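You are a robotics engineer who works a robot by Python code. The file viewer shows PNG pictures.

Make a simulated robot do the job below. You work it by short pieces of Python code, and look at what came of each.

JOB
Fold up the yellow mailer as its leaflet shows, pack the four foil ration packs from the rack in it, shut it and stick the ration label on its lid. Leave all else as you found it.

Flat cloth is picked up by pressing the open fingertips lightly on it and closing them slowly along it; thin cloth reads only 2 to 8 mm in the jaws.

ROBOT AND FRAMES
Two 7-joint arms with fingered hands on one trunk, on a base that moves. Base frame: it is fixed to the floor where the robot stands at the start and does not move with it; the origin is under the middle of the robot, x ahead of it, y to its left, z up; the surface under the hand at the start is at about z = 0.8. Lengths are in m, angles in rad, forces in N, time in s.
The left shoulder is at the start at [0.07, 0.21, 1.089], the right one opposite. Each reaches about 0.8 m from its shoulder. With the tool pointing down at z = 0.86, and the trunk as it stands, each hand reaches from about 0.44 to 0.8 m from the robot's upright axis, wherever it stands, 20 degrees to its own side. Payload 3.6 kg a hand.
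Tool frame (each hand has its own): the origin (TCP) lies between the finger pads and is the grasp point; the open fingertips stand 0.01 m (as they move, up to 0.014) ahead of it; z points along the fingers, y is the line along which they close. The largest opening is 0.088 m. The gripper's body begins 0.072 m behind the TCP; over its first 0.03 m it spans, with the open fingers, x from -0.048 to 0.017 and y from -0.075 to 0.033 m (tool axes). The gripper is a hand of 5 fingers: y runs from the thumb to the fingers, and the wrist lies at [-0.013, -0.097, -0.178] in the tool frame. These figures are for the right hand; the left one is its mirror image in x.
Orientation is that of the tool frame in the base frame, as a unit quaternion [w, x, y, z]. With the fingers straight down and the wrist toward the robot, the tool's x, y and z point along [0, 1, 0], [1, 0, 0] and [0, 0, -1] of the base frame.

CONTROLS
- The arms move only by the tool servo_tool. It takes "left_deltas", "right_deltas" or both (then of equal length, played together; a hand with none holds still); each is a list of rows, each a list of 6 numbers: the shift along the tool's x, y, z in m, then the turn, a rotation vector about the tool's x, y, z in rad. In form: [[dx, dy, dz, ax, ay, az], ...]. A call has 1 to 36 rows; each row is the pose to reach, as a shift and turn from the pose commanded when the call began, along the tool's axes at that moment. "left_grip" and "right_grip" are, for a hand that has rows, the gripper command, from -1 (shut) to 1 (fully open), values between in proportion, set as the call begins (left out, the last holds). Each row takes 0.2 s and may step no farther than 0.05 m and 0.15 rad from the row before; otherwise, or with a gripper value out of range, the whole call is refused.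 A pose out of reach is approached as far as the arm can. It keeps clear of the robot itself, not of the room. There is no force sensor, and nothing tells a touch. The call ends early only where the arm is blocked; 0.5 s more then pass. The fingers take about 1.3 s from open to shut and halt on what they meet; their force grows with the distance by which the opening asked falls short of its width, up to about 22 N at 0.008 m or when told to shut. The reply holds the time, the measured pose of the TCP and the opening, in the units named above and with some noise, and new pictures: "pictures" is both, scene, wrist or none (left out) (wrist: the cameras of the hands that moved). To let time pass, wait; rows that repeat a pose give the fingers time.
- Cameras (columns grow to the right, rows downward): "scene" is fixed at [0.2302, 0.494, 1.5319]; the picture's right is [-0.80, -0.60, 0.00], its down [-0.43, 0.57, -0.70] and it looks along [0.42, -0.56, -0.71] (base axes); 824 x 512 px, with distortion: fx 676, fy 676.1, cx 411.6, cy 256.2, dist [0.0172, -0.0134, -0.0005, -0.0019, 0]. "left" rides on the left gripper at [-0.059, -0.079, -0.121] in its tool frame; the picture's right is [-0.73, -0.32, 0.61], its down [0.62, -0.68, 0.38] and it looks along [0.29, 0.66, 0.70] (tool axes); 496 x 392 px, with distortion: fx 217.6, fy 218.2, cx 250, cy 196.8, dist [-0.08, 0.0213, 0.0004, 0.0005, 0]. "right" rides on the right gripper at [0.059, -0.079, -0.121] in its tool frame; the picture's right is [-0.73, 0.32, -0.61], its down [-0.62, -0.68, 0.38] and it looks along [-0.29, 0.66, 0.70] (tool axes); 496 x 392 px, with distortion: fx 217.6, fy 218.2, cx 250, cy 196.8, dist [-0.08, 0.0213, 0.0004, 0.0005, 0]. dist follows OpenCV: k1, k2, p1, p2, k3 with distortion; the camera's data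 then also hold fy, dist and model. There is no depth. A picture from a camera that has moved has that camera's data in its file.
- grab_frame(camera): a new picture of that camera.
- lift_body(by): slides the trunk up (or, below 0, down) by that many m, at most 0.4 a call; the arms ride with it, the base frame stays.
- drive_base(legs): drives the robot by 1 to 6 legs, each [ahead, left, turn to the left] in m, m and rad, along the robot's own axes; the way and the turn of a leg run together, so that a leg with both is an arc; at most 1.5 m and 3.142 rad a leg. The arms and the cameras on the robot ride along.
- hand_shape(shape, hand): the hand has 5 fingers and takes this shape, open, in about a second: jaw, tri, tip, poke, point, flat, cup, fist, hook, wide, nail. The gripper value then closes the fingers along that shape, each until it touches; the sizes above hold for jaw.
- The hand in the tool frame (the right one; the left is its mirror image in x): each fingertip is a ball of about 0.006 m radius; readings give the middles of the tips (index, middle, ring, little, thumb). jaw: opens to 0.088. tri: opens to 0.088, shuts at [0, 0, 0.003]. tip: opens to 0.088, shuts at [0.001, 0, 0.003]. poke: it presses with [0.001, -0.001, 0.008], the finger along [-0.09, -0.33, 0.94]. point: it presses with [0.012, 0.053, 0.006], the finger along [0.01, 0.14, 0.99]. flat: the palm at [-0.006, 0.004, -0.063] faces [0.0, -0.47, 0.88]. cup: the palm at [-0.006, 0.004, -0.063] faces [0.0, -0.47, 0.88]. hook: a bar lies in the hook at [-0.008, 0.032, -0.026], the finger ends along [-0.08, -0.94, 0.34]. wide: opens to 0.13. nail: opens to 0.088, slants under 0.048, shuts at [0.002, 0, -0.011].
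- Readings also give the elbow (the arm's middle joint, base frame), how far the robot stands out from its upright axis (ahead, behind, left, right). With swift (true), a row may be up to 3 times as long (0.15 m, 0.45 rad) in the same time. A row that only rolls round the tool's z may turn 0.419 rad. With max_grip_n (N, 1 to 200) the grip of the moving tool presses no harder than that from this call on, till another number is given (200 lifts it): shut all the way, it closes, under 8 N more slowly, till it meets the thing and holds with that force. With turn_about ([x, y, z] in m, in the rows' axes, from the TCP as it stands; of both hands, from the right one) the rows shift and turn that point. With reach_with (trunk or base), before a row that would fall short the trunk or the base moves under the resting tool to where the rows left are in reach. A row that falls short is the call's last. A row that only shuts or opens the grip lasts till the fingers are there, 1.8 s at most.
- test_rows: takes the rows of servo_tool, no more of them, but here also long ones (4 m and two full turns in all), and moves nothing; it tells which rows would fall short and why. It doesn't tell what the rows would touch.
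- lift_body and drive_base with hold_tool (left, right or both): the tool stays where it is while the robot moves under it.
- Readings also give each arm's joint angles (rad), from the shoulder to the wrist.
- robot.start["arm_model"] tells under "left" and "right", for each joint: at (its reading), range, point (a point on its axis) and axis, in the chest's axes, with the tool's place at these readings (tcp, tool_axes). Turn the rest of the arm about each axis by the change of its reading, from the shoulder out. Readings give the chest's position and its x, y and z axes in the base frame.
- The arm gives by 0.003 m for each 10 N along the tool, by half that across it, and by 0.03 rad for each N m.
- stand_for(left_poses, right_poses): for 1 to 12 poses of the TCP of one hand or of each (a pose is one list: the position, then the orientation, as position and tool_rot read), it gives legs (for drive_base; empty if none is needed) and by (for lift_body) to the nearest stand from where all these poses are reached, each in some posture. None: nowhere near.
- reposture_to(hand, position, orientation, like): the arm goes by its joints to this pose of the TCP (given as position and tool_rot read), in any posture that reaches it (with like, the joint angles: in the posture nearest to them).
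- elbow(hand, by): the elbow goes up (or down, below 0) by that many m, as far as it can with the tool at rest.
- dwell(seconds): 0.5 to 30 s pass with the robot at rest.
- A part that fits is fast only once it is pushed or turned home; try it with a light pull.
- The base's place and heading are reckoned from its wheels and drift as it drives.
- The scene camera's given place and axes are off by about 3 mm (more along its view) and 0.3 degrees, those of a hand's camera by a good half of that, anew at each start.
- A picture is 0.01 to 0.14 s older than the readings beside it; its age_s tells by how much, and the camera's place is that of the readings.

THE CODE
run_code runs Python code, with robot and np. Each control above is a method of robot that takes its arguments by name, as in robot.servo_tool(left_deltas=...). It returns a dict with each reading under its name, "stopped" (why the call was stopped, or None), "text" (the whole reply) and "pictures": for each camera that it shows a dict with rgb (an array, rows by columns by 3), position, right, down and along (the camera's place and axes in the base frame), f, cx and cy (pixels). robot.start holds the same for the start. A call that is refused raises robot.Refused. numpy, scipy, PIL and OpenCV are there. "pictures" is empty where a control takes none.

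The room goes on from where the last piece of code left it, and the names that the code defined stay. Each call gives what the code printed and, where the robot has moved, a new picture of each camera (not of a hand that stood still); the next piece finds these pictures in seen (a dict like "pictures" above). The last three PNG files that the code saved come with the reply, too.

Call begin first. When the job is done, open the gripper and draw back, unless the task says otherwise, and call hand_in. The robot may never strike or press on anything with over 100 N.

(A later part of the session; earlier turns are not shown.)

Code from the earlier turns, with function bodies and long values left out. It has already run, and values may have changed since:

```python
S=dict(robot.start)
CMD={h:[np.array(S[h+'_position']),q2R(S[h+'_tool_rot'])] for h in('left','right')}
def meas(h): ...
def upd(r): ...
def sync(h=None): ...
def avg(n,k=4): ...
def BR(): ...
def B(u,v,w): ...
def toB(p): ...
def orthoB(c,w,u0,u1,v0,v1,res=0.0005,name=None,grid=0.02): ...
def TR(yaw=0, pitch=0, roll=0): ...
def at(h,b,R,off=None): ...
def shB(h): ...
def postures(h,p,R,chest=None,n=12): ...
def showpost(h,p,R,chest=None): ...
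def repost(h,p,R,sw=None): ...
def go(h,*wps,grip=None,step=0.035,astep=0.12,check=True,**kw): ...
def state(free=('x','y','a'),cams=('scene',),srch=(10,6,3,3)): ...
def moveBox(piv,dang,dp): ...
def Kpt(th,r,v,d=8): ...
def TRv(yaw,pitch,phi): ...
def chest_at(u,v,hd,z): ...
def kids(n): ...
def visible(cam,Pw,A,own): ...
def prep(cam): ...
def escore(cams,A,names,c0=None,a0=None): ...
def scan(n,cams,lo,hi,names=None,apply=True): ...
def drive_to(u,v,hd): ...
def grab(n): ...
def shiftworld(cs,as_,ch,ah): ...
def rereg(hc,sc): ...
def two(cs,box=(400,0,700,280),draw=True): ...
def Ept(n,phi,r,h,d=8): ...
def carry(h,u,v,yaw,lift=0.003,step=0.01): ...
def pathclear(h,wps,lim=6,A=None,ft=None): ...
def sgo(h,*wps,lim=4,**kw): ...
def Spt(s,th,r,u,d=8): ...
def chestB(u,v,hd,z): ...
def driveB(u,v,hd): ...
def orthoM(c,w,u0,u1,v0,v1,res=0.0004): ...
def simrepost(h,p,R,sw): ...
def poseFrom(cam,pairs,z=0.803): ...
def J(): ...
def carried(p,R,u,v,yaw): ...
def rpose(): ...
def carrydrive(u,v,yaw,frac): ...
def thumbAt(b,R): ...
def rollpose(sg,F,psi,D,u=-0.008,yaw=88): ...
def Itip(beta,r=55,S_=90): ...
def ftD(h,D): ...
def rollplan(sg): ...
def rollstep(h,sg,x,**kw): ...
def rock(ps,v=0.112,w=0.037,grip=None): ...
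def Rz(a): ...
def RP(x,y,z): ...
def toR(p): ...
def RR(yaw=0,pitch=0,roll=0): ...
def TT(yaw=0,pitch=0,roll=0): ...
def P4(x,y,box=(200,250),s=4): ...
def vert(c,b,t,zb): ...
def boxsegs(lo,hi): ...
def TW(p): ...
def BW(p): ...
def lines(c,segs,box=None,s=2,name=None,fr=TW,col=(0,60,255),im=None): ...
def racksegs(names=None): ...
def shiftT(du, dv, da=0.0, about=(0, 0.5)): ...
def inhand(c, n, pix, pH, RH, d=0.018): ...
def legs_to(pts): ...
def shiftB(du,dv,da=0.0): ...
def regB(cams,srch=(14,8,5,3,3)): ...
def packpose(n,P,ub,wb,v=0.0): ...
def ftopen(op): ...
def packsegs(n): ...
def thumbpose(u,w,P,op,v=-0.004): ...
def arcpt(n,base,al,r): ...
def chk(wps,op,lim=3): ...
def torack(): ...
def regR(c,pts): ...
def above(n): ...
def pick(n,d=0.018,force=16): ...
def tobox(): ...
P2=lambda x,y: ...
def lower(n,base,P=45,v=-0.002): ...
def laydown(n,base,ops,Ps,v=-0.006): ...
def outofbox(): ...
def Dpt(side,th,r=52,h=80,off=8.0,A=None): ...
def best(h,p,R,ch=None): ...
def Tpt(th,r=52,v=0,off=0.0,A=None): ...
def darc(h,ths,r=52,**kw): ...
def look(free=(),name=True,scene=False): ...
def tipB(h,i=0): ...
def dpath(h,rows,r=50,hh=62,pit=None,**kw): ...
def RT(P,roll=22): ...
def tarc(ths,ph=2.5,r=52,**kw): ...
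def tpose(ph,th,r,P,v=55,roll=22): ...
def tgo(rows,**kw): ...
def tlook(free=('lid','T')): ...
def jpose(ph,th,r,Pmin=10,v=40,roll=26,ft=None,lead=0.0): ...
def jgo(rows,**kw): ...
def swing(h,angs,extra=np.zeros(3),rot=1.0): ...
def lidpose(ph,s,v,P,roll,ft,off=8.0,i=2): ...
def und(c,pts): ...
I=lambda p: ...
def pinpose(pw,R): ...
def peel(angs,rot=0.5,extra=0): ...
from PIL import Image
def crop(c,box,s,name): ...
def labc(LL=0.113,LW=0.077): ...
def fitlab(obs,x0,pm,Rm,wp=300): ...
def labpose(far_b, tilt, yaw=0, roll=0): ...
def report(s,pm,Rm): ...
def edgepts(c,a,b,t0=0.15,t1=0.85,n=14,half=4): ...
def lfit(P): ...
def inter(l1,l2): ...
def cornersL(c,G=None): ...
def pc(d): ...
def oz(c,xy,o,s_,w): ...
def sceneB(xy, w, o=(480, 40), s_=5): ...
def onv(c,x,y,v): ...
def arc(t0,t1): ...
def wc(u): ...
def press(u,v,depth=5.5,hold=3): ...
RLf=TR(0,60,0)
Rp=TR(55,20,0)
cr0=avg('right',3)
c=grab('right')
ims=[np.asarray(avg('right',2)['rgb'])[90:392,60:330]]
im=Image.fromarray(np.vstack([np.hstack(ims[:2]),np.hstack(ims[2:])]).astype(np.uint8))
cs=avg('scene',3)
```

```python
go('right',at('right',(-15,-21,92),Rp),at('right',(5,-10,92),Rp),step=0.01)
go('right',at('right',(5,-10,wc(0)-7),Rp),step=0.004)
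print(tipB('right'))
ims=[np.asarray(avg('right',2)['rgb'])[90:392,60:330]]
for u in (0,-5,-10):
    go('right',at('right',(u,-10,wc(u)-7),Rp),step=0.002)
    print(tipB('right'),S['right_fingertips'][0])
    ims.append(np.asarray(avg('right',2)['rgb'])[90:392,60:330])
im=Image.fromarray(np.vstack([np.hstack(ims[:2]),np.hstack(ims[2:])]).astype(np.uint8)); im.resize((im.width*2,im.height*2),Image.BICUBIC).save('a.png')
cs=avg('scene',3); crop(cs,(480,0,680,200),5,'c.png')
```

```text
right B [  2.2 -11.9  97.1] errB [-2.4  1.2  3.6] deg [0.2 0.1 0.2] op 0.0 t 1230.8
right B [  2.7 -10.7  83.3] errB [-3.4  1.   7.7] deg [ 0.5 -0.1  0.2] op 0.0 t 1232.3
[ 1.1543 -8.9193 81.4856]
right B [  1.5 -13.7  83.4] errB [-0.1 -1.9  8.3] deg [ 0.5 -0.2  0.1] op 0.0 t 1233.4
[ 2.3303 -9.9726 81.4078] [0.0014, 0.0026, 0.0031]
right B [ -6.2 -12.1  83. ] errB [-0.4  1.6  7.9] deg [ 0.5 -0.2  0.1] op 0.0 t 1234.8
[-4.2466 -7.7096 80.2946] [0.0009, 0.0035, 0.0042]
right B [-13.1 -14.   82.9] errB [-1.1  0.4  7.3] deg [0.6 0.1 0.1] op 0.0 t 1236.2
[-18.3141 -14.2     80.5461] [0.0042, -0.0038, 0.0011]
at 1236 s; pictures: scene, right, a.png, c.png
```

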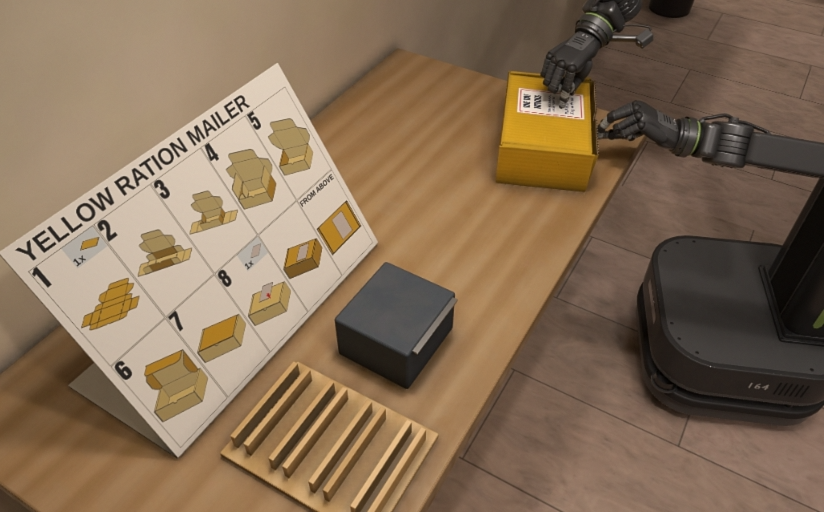

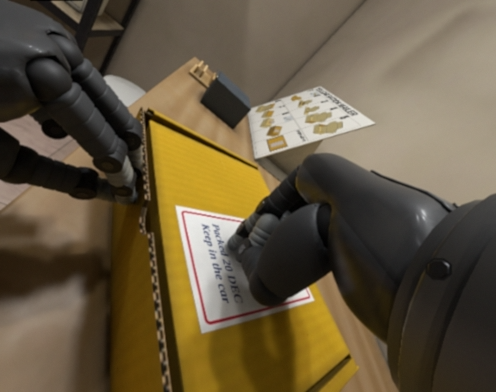

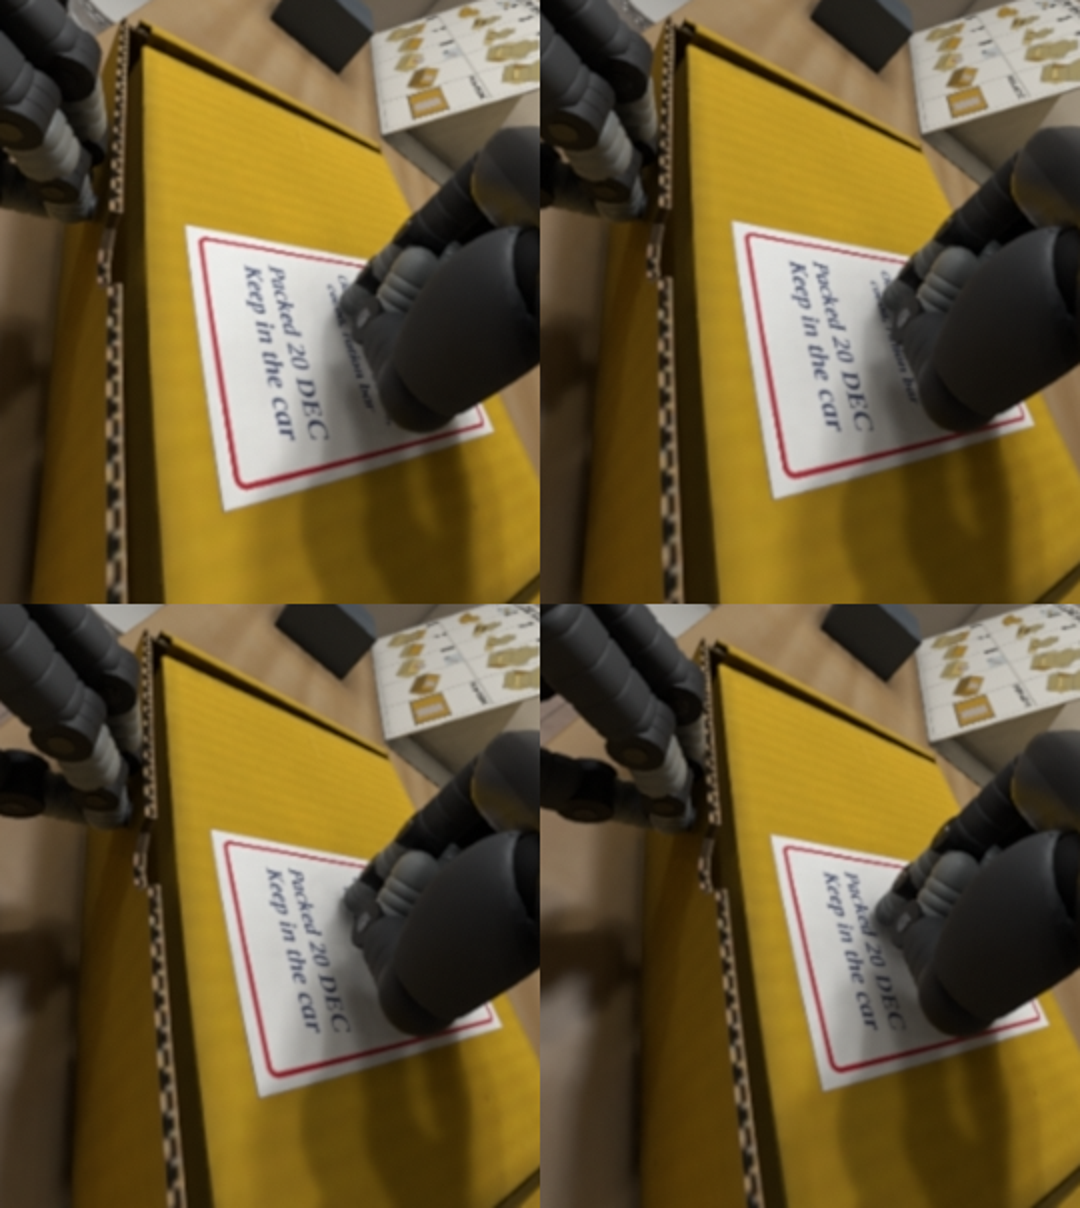

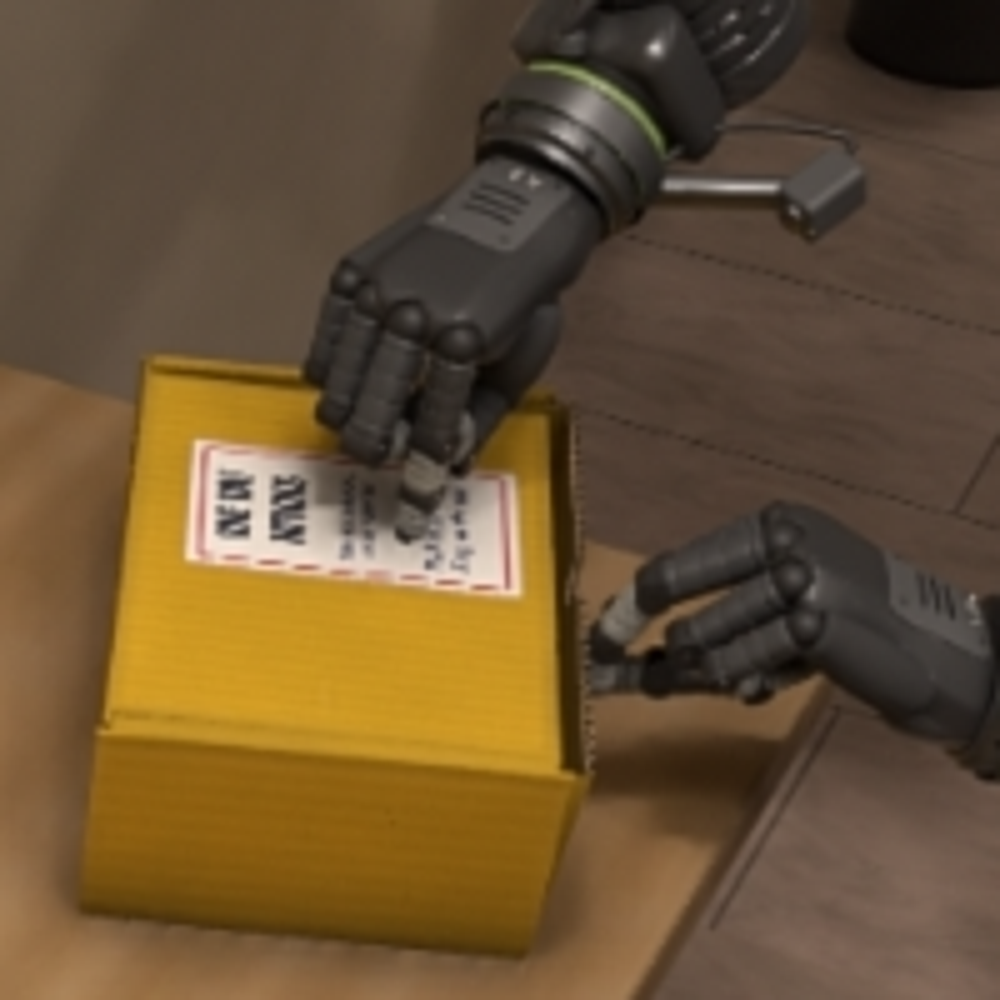

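```python
go('right',at('right',(-10,-10,92),Rp),step=0.006)
go('left',(B(-0.105,0.03,0.06),RLf),(B(-0.125,0.04,0.09),RLf),(B(-0.14,0.11,0.19),TR(0,65,0)),step=0.015,astep=0.05)
go('right',at('right',(20,-45,150),TR(60,20,0)),step=0.015)
cr=avg('right',3); cs=avg('scene',3)
orthoB(cr,0.0745,-0.1,0.1,-0.135,0.135,res=0.00025,name='b.png')
crop(cs,(480,0,680,200),5,'c.png')
J()
```

```text
right B [ -6.4 -10.7  97.1] errB [-1.6 -0.9  2.8] deg [0.2 0.  0.3] op 0.0 t 1237.5
left B [-138.3  112.1  189.8] errB [ 1.7  2.1 -0.2] deg [ 0.1 -0.  -0.1] op 0.0 t 1241.0
right B [ 19.2 -48.1 155. ] errB [-2.  -1.   1.3] deg [ 0.4 -0.   0.4] op 0.0 t 1242.4
qL [-0.443, 0.091, 0.403, 2.375, -2.011, 0.286, 2.346] qR [1.843, -0.012, -2.335, 1.258, 0.815, 0.072, 1.299]
at 1242 s; pictures: scene, right, left, b.png, c.png
```

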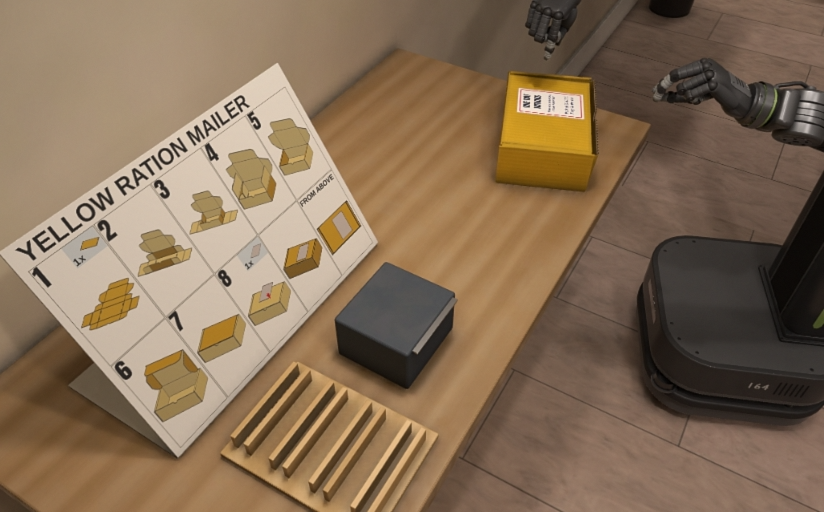

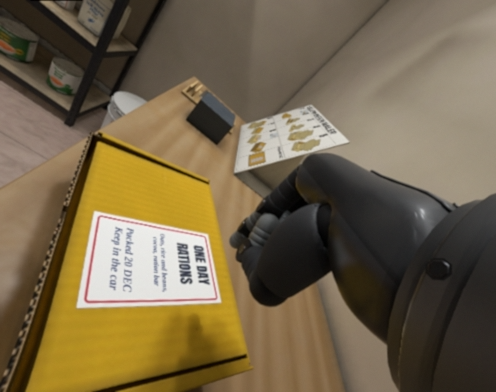

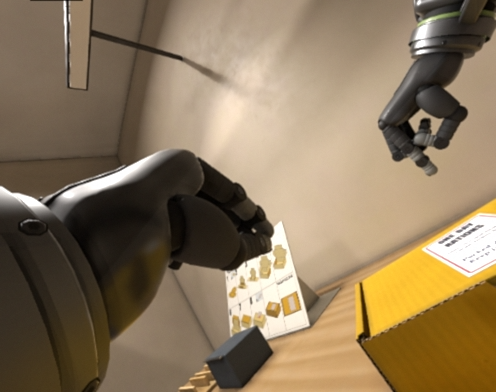

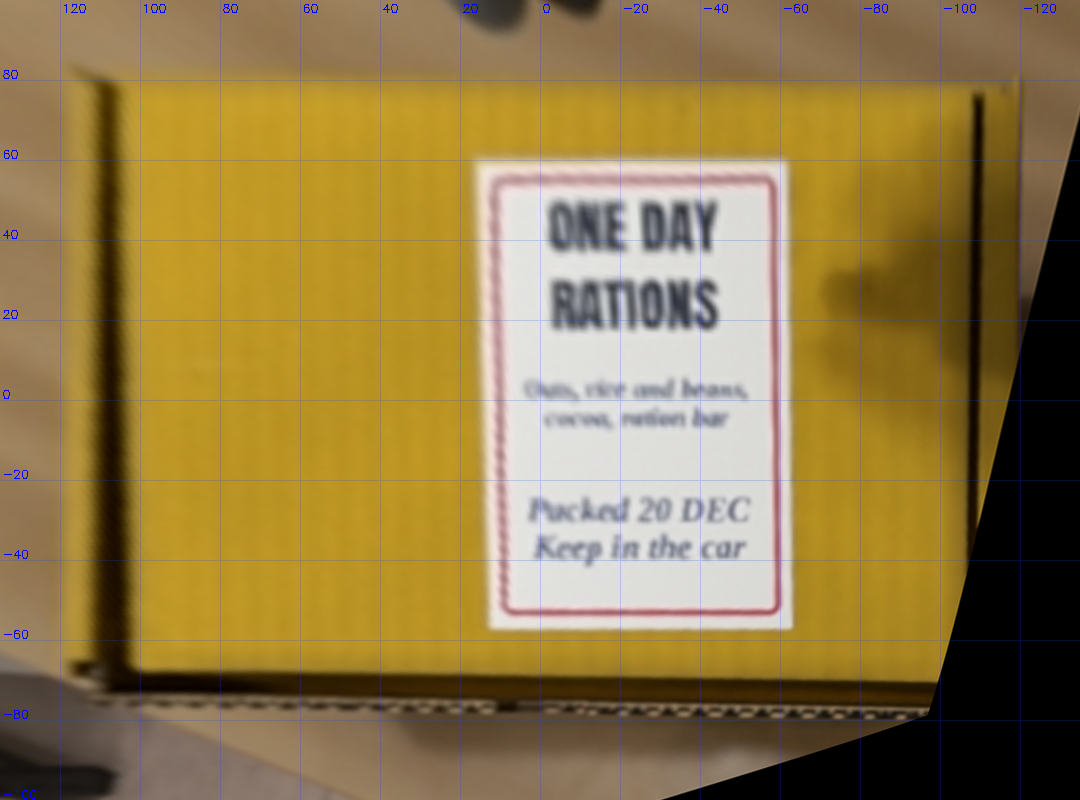

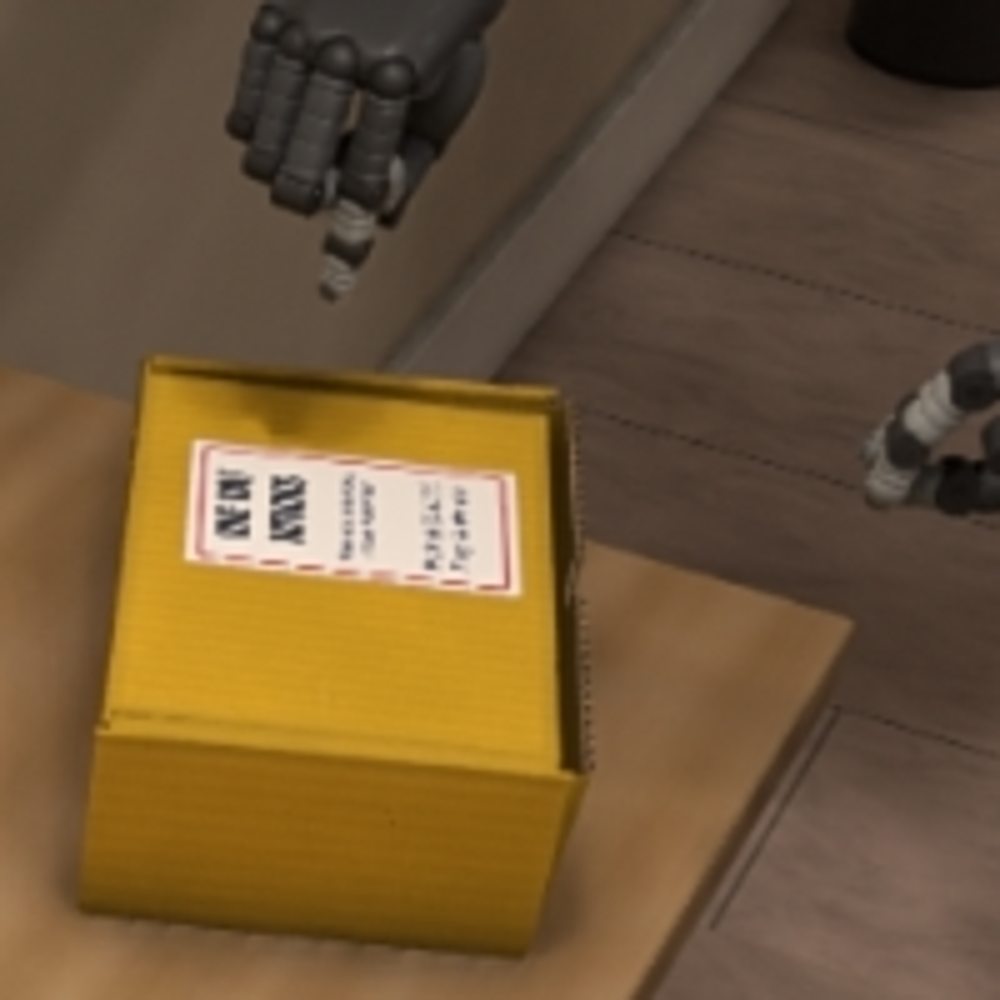

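```python
Rp=TR(50,20,0)
go('right',at('right',(2,-25,105),Rp),step=0.015)
for (u,v) in [(2,-23),(49,-53),(48,5),(-47,4),(-47,-53)]:
    try: press(u,v,depth=6.5,hold=6)
    except Exception as e: print('skip',u,v,repr(e))
go('right',at('right',(-30,-55,110),Rp),at('right',(20,-45,150),TR(60,20,0)),step=0.015)
cr=avg('right',3); cs=avg('scene',3)
orthoB(cr,0.0745,-0.1,0.1,-0.135,0.135,res=0.00025,name='b.png')
crop(cs,(480,0,680,200),5,'c.png')
```

```text
right B [  1.2 -28.2 112.2] errB [-1.7 -1.   3.5] deg [ 0.  -0.2  0.3] op 0.0 t 1243.6
(2, -23) tip [  0.  -23.2  80.7] err z 4.9 [0.0028, 0.0005, 0.0021] 1246.8
(49, -53) tip [ 50.1 -54.7  81.1] err z 6.5 [0.0018, 0.0005, 0.0037] 1251.8
(48, 5) tip [48.5  4.5 80.7] err z 4.6 [0.0018, 0.0005, 0.0037] 1256.3
(-47, 4) tip [-49.1   2.   77.6] err z 6.0 [0.0018, 0.0005, 0.0037] 1261.1
(-47, -53) tip [-46.4 -54.6  77.6] err z 6.0 [0.0018, 0.0005, 0.0037] 1265.1
right B [ 19.2 -45.3 154. ] errB [-2.6  1.1  2.4] deg [ 0.2 -0.2  0.3] op 0.0 t 1268.5
at 1269 s; pictures: scene, b.png, c.png
```

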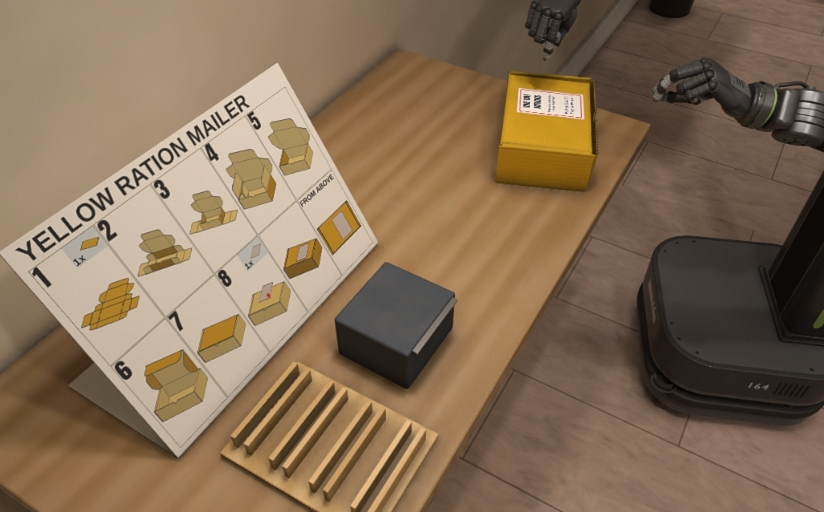

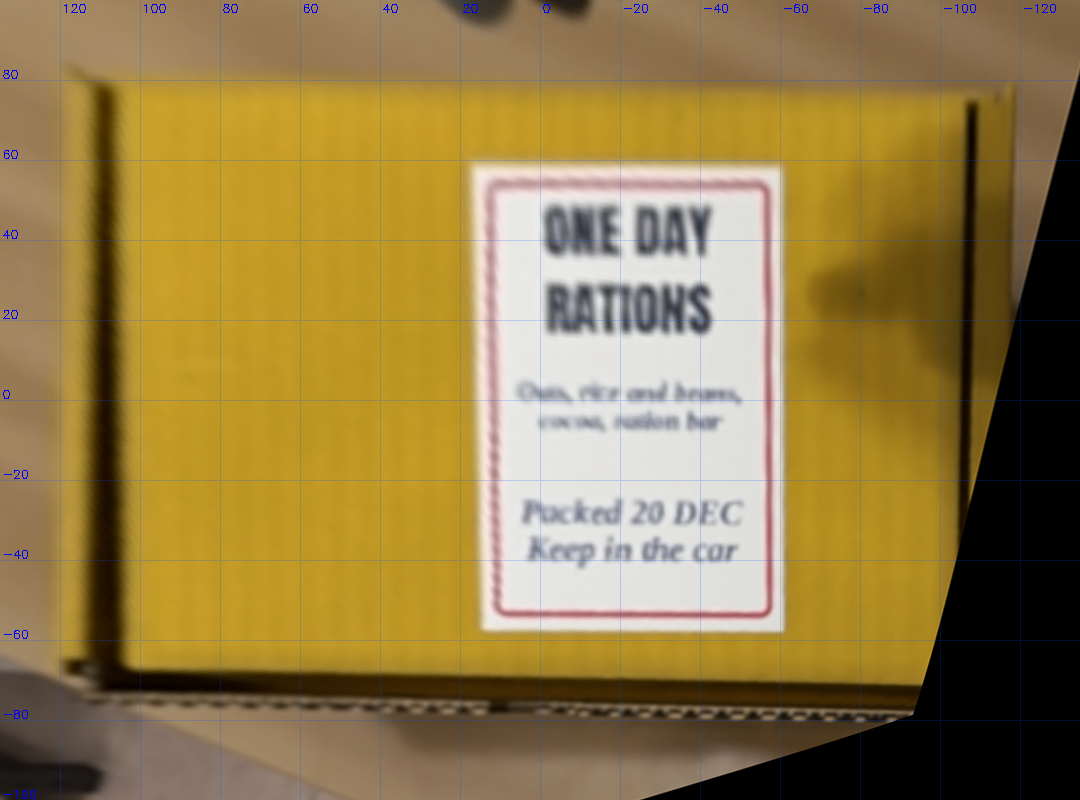

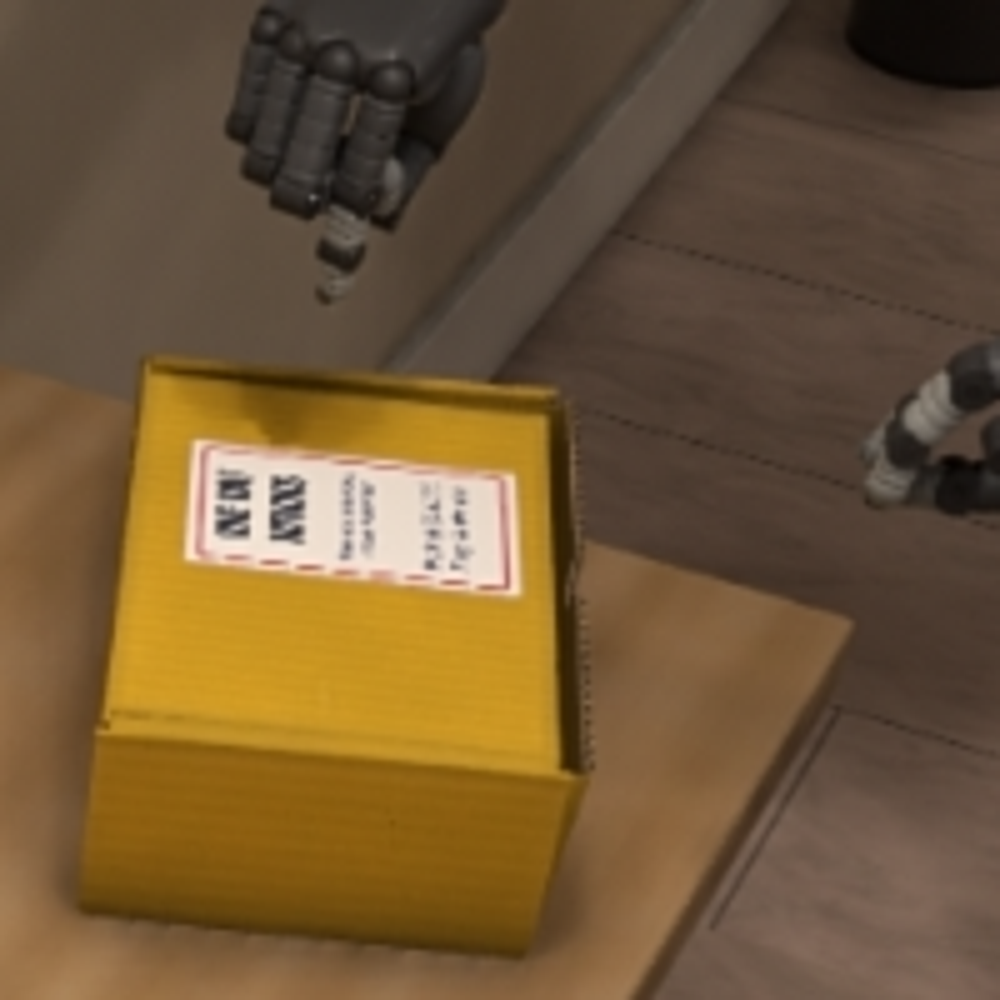

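```python
go('right',at('right',(-20,-120,210),TR(45,20,0)),(RP(0.46,-0.14,1.02),RR(25,20,5)),step=0.025,astep=0.08)
upd(robot.hand_shape(shape='jaw',hand='right'))
upd(robot.hand_shape(shape='jaw',hand='left'))
go('left',CMD['left'],CMD['left'],grip=1,max_grip_n=200)
go('right',CMD['right'],CMD['right'],grip=1)
r=robot.drive_base(legs=[[-0.08,0,0]]); upd(r); sync(); print(r['stopped'])
upd(robot.dwell(seconds=15))
print(S['left_opening'],S['right_opening'],toB(meas('left')[0]),toB(meas('right')[0]))
cs=avg('scene',4)
s0=np.asarray(robot.start['pictures']['scene']['rgb']).astype(np.uint8)
Image.fromarray(np.vstack([s0,np.clip(cs['rgb'],0,255).astype(np.uint8)])).save('a.png')
crop(cs,(480,40,660,200),5,'b.png')
cr=avg('right',3); crop(cr,(0,0,496,392),2,'c.png')
```

```text
right B [-120.8 -337.4  221.5] errB [ 0.5 -0.4  1.5] deg [0.2 0.2 0.5] op 0.0 t 1272.8
left B [-138.3  111.3  191.1] errB [1.7 1.3 1.1] deg [ 0.2 -0.1 -0. ] op 0.0864 t 1276.4
right B [-120.8 -337.1  221.5] errB [ 0.4 -0.2  1.5] deg [0.2 0.2 0.5] op 0.0802 t 1277.1
None
0.0864 0.0803 [-0.2186  0.1121  0.1904] [-0.2013 -0.3381  0.2224]
at 1296 s; pictures: scene, right, left, a.png, b.png, c.png
```

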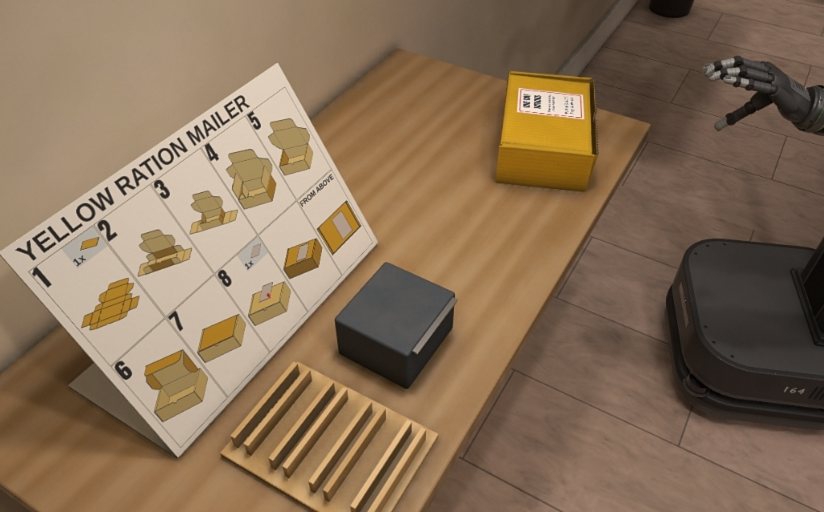

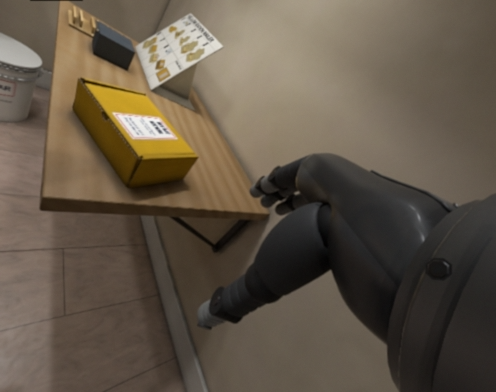

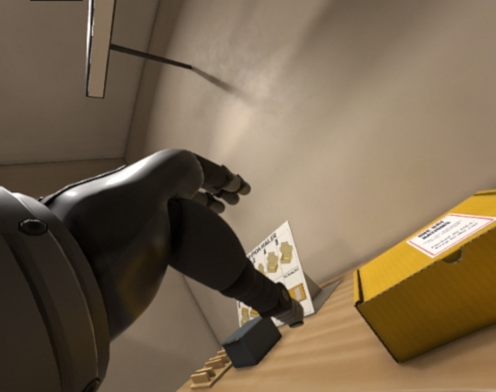

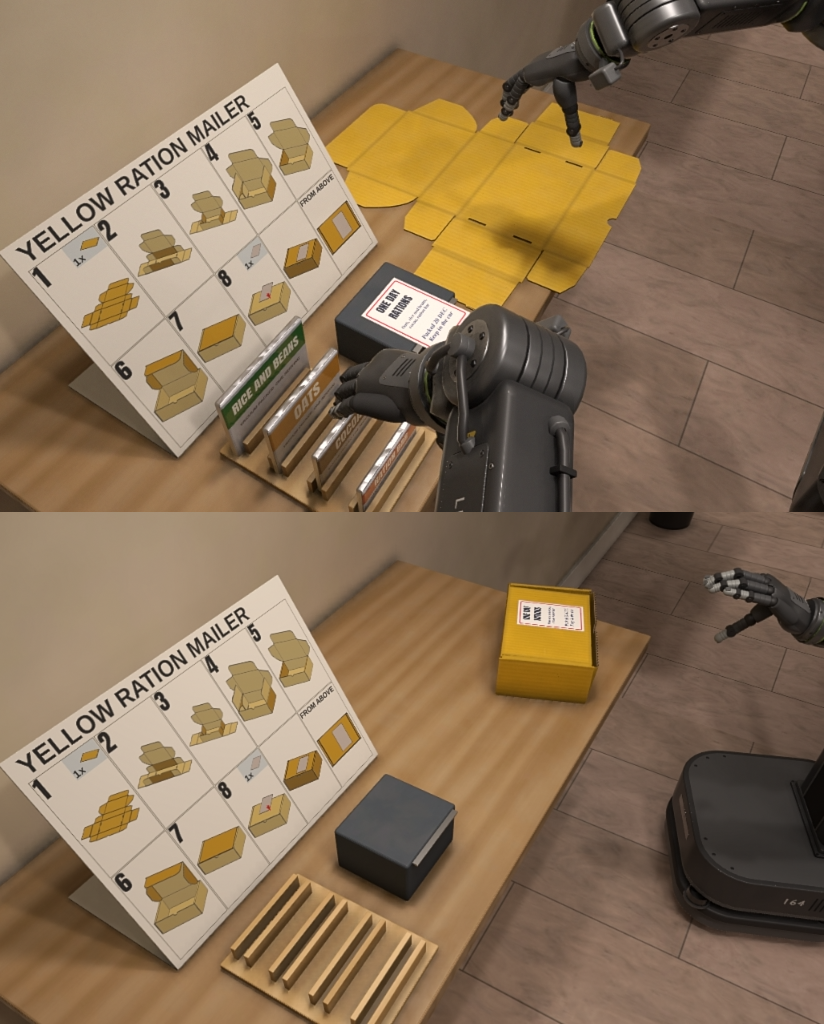

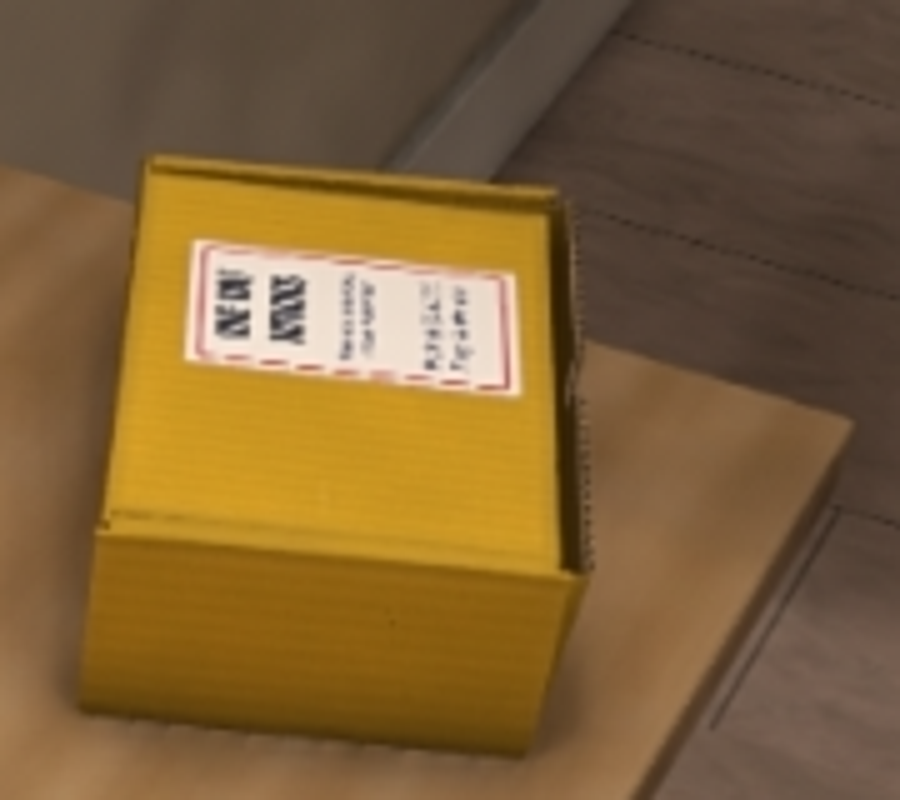

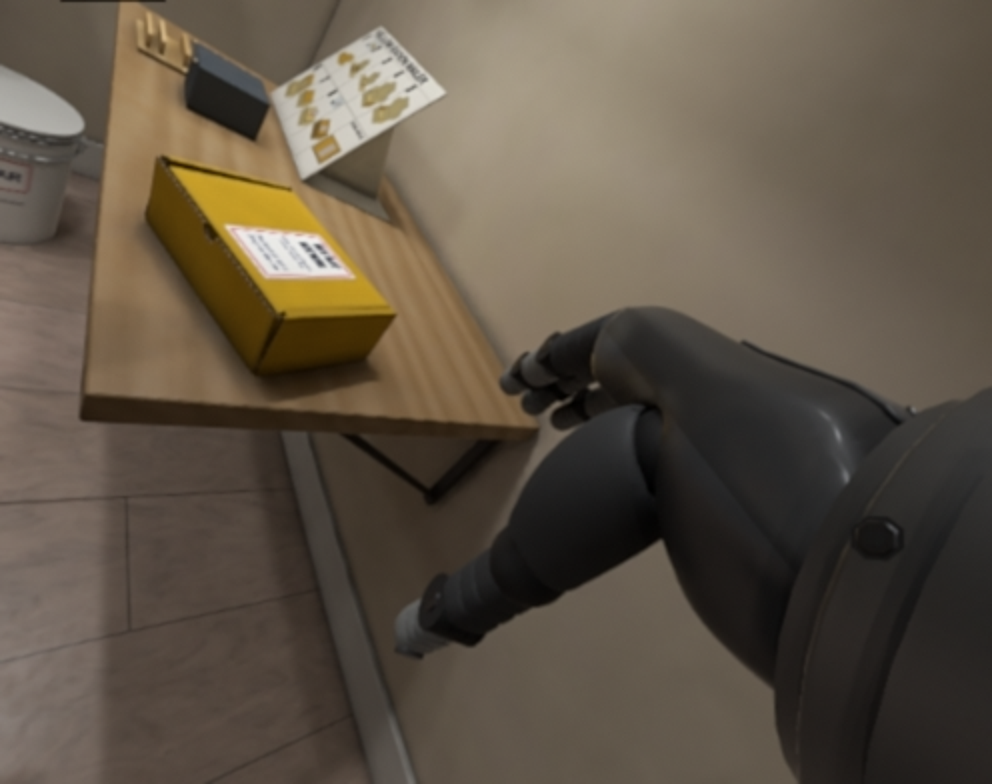

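Request:
hand_in()

```text
Handed in.
```

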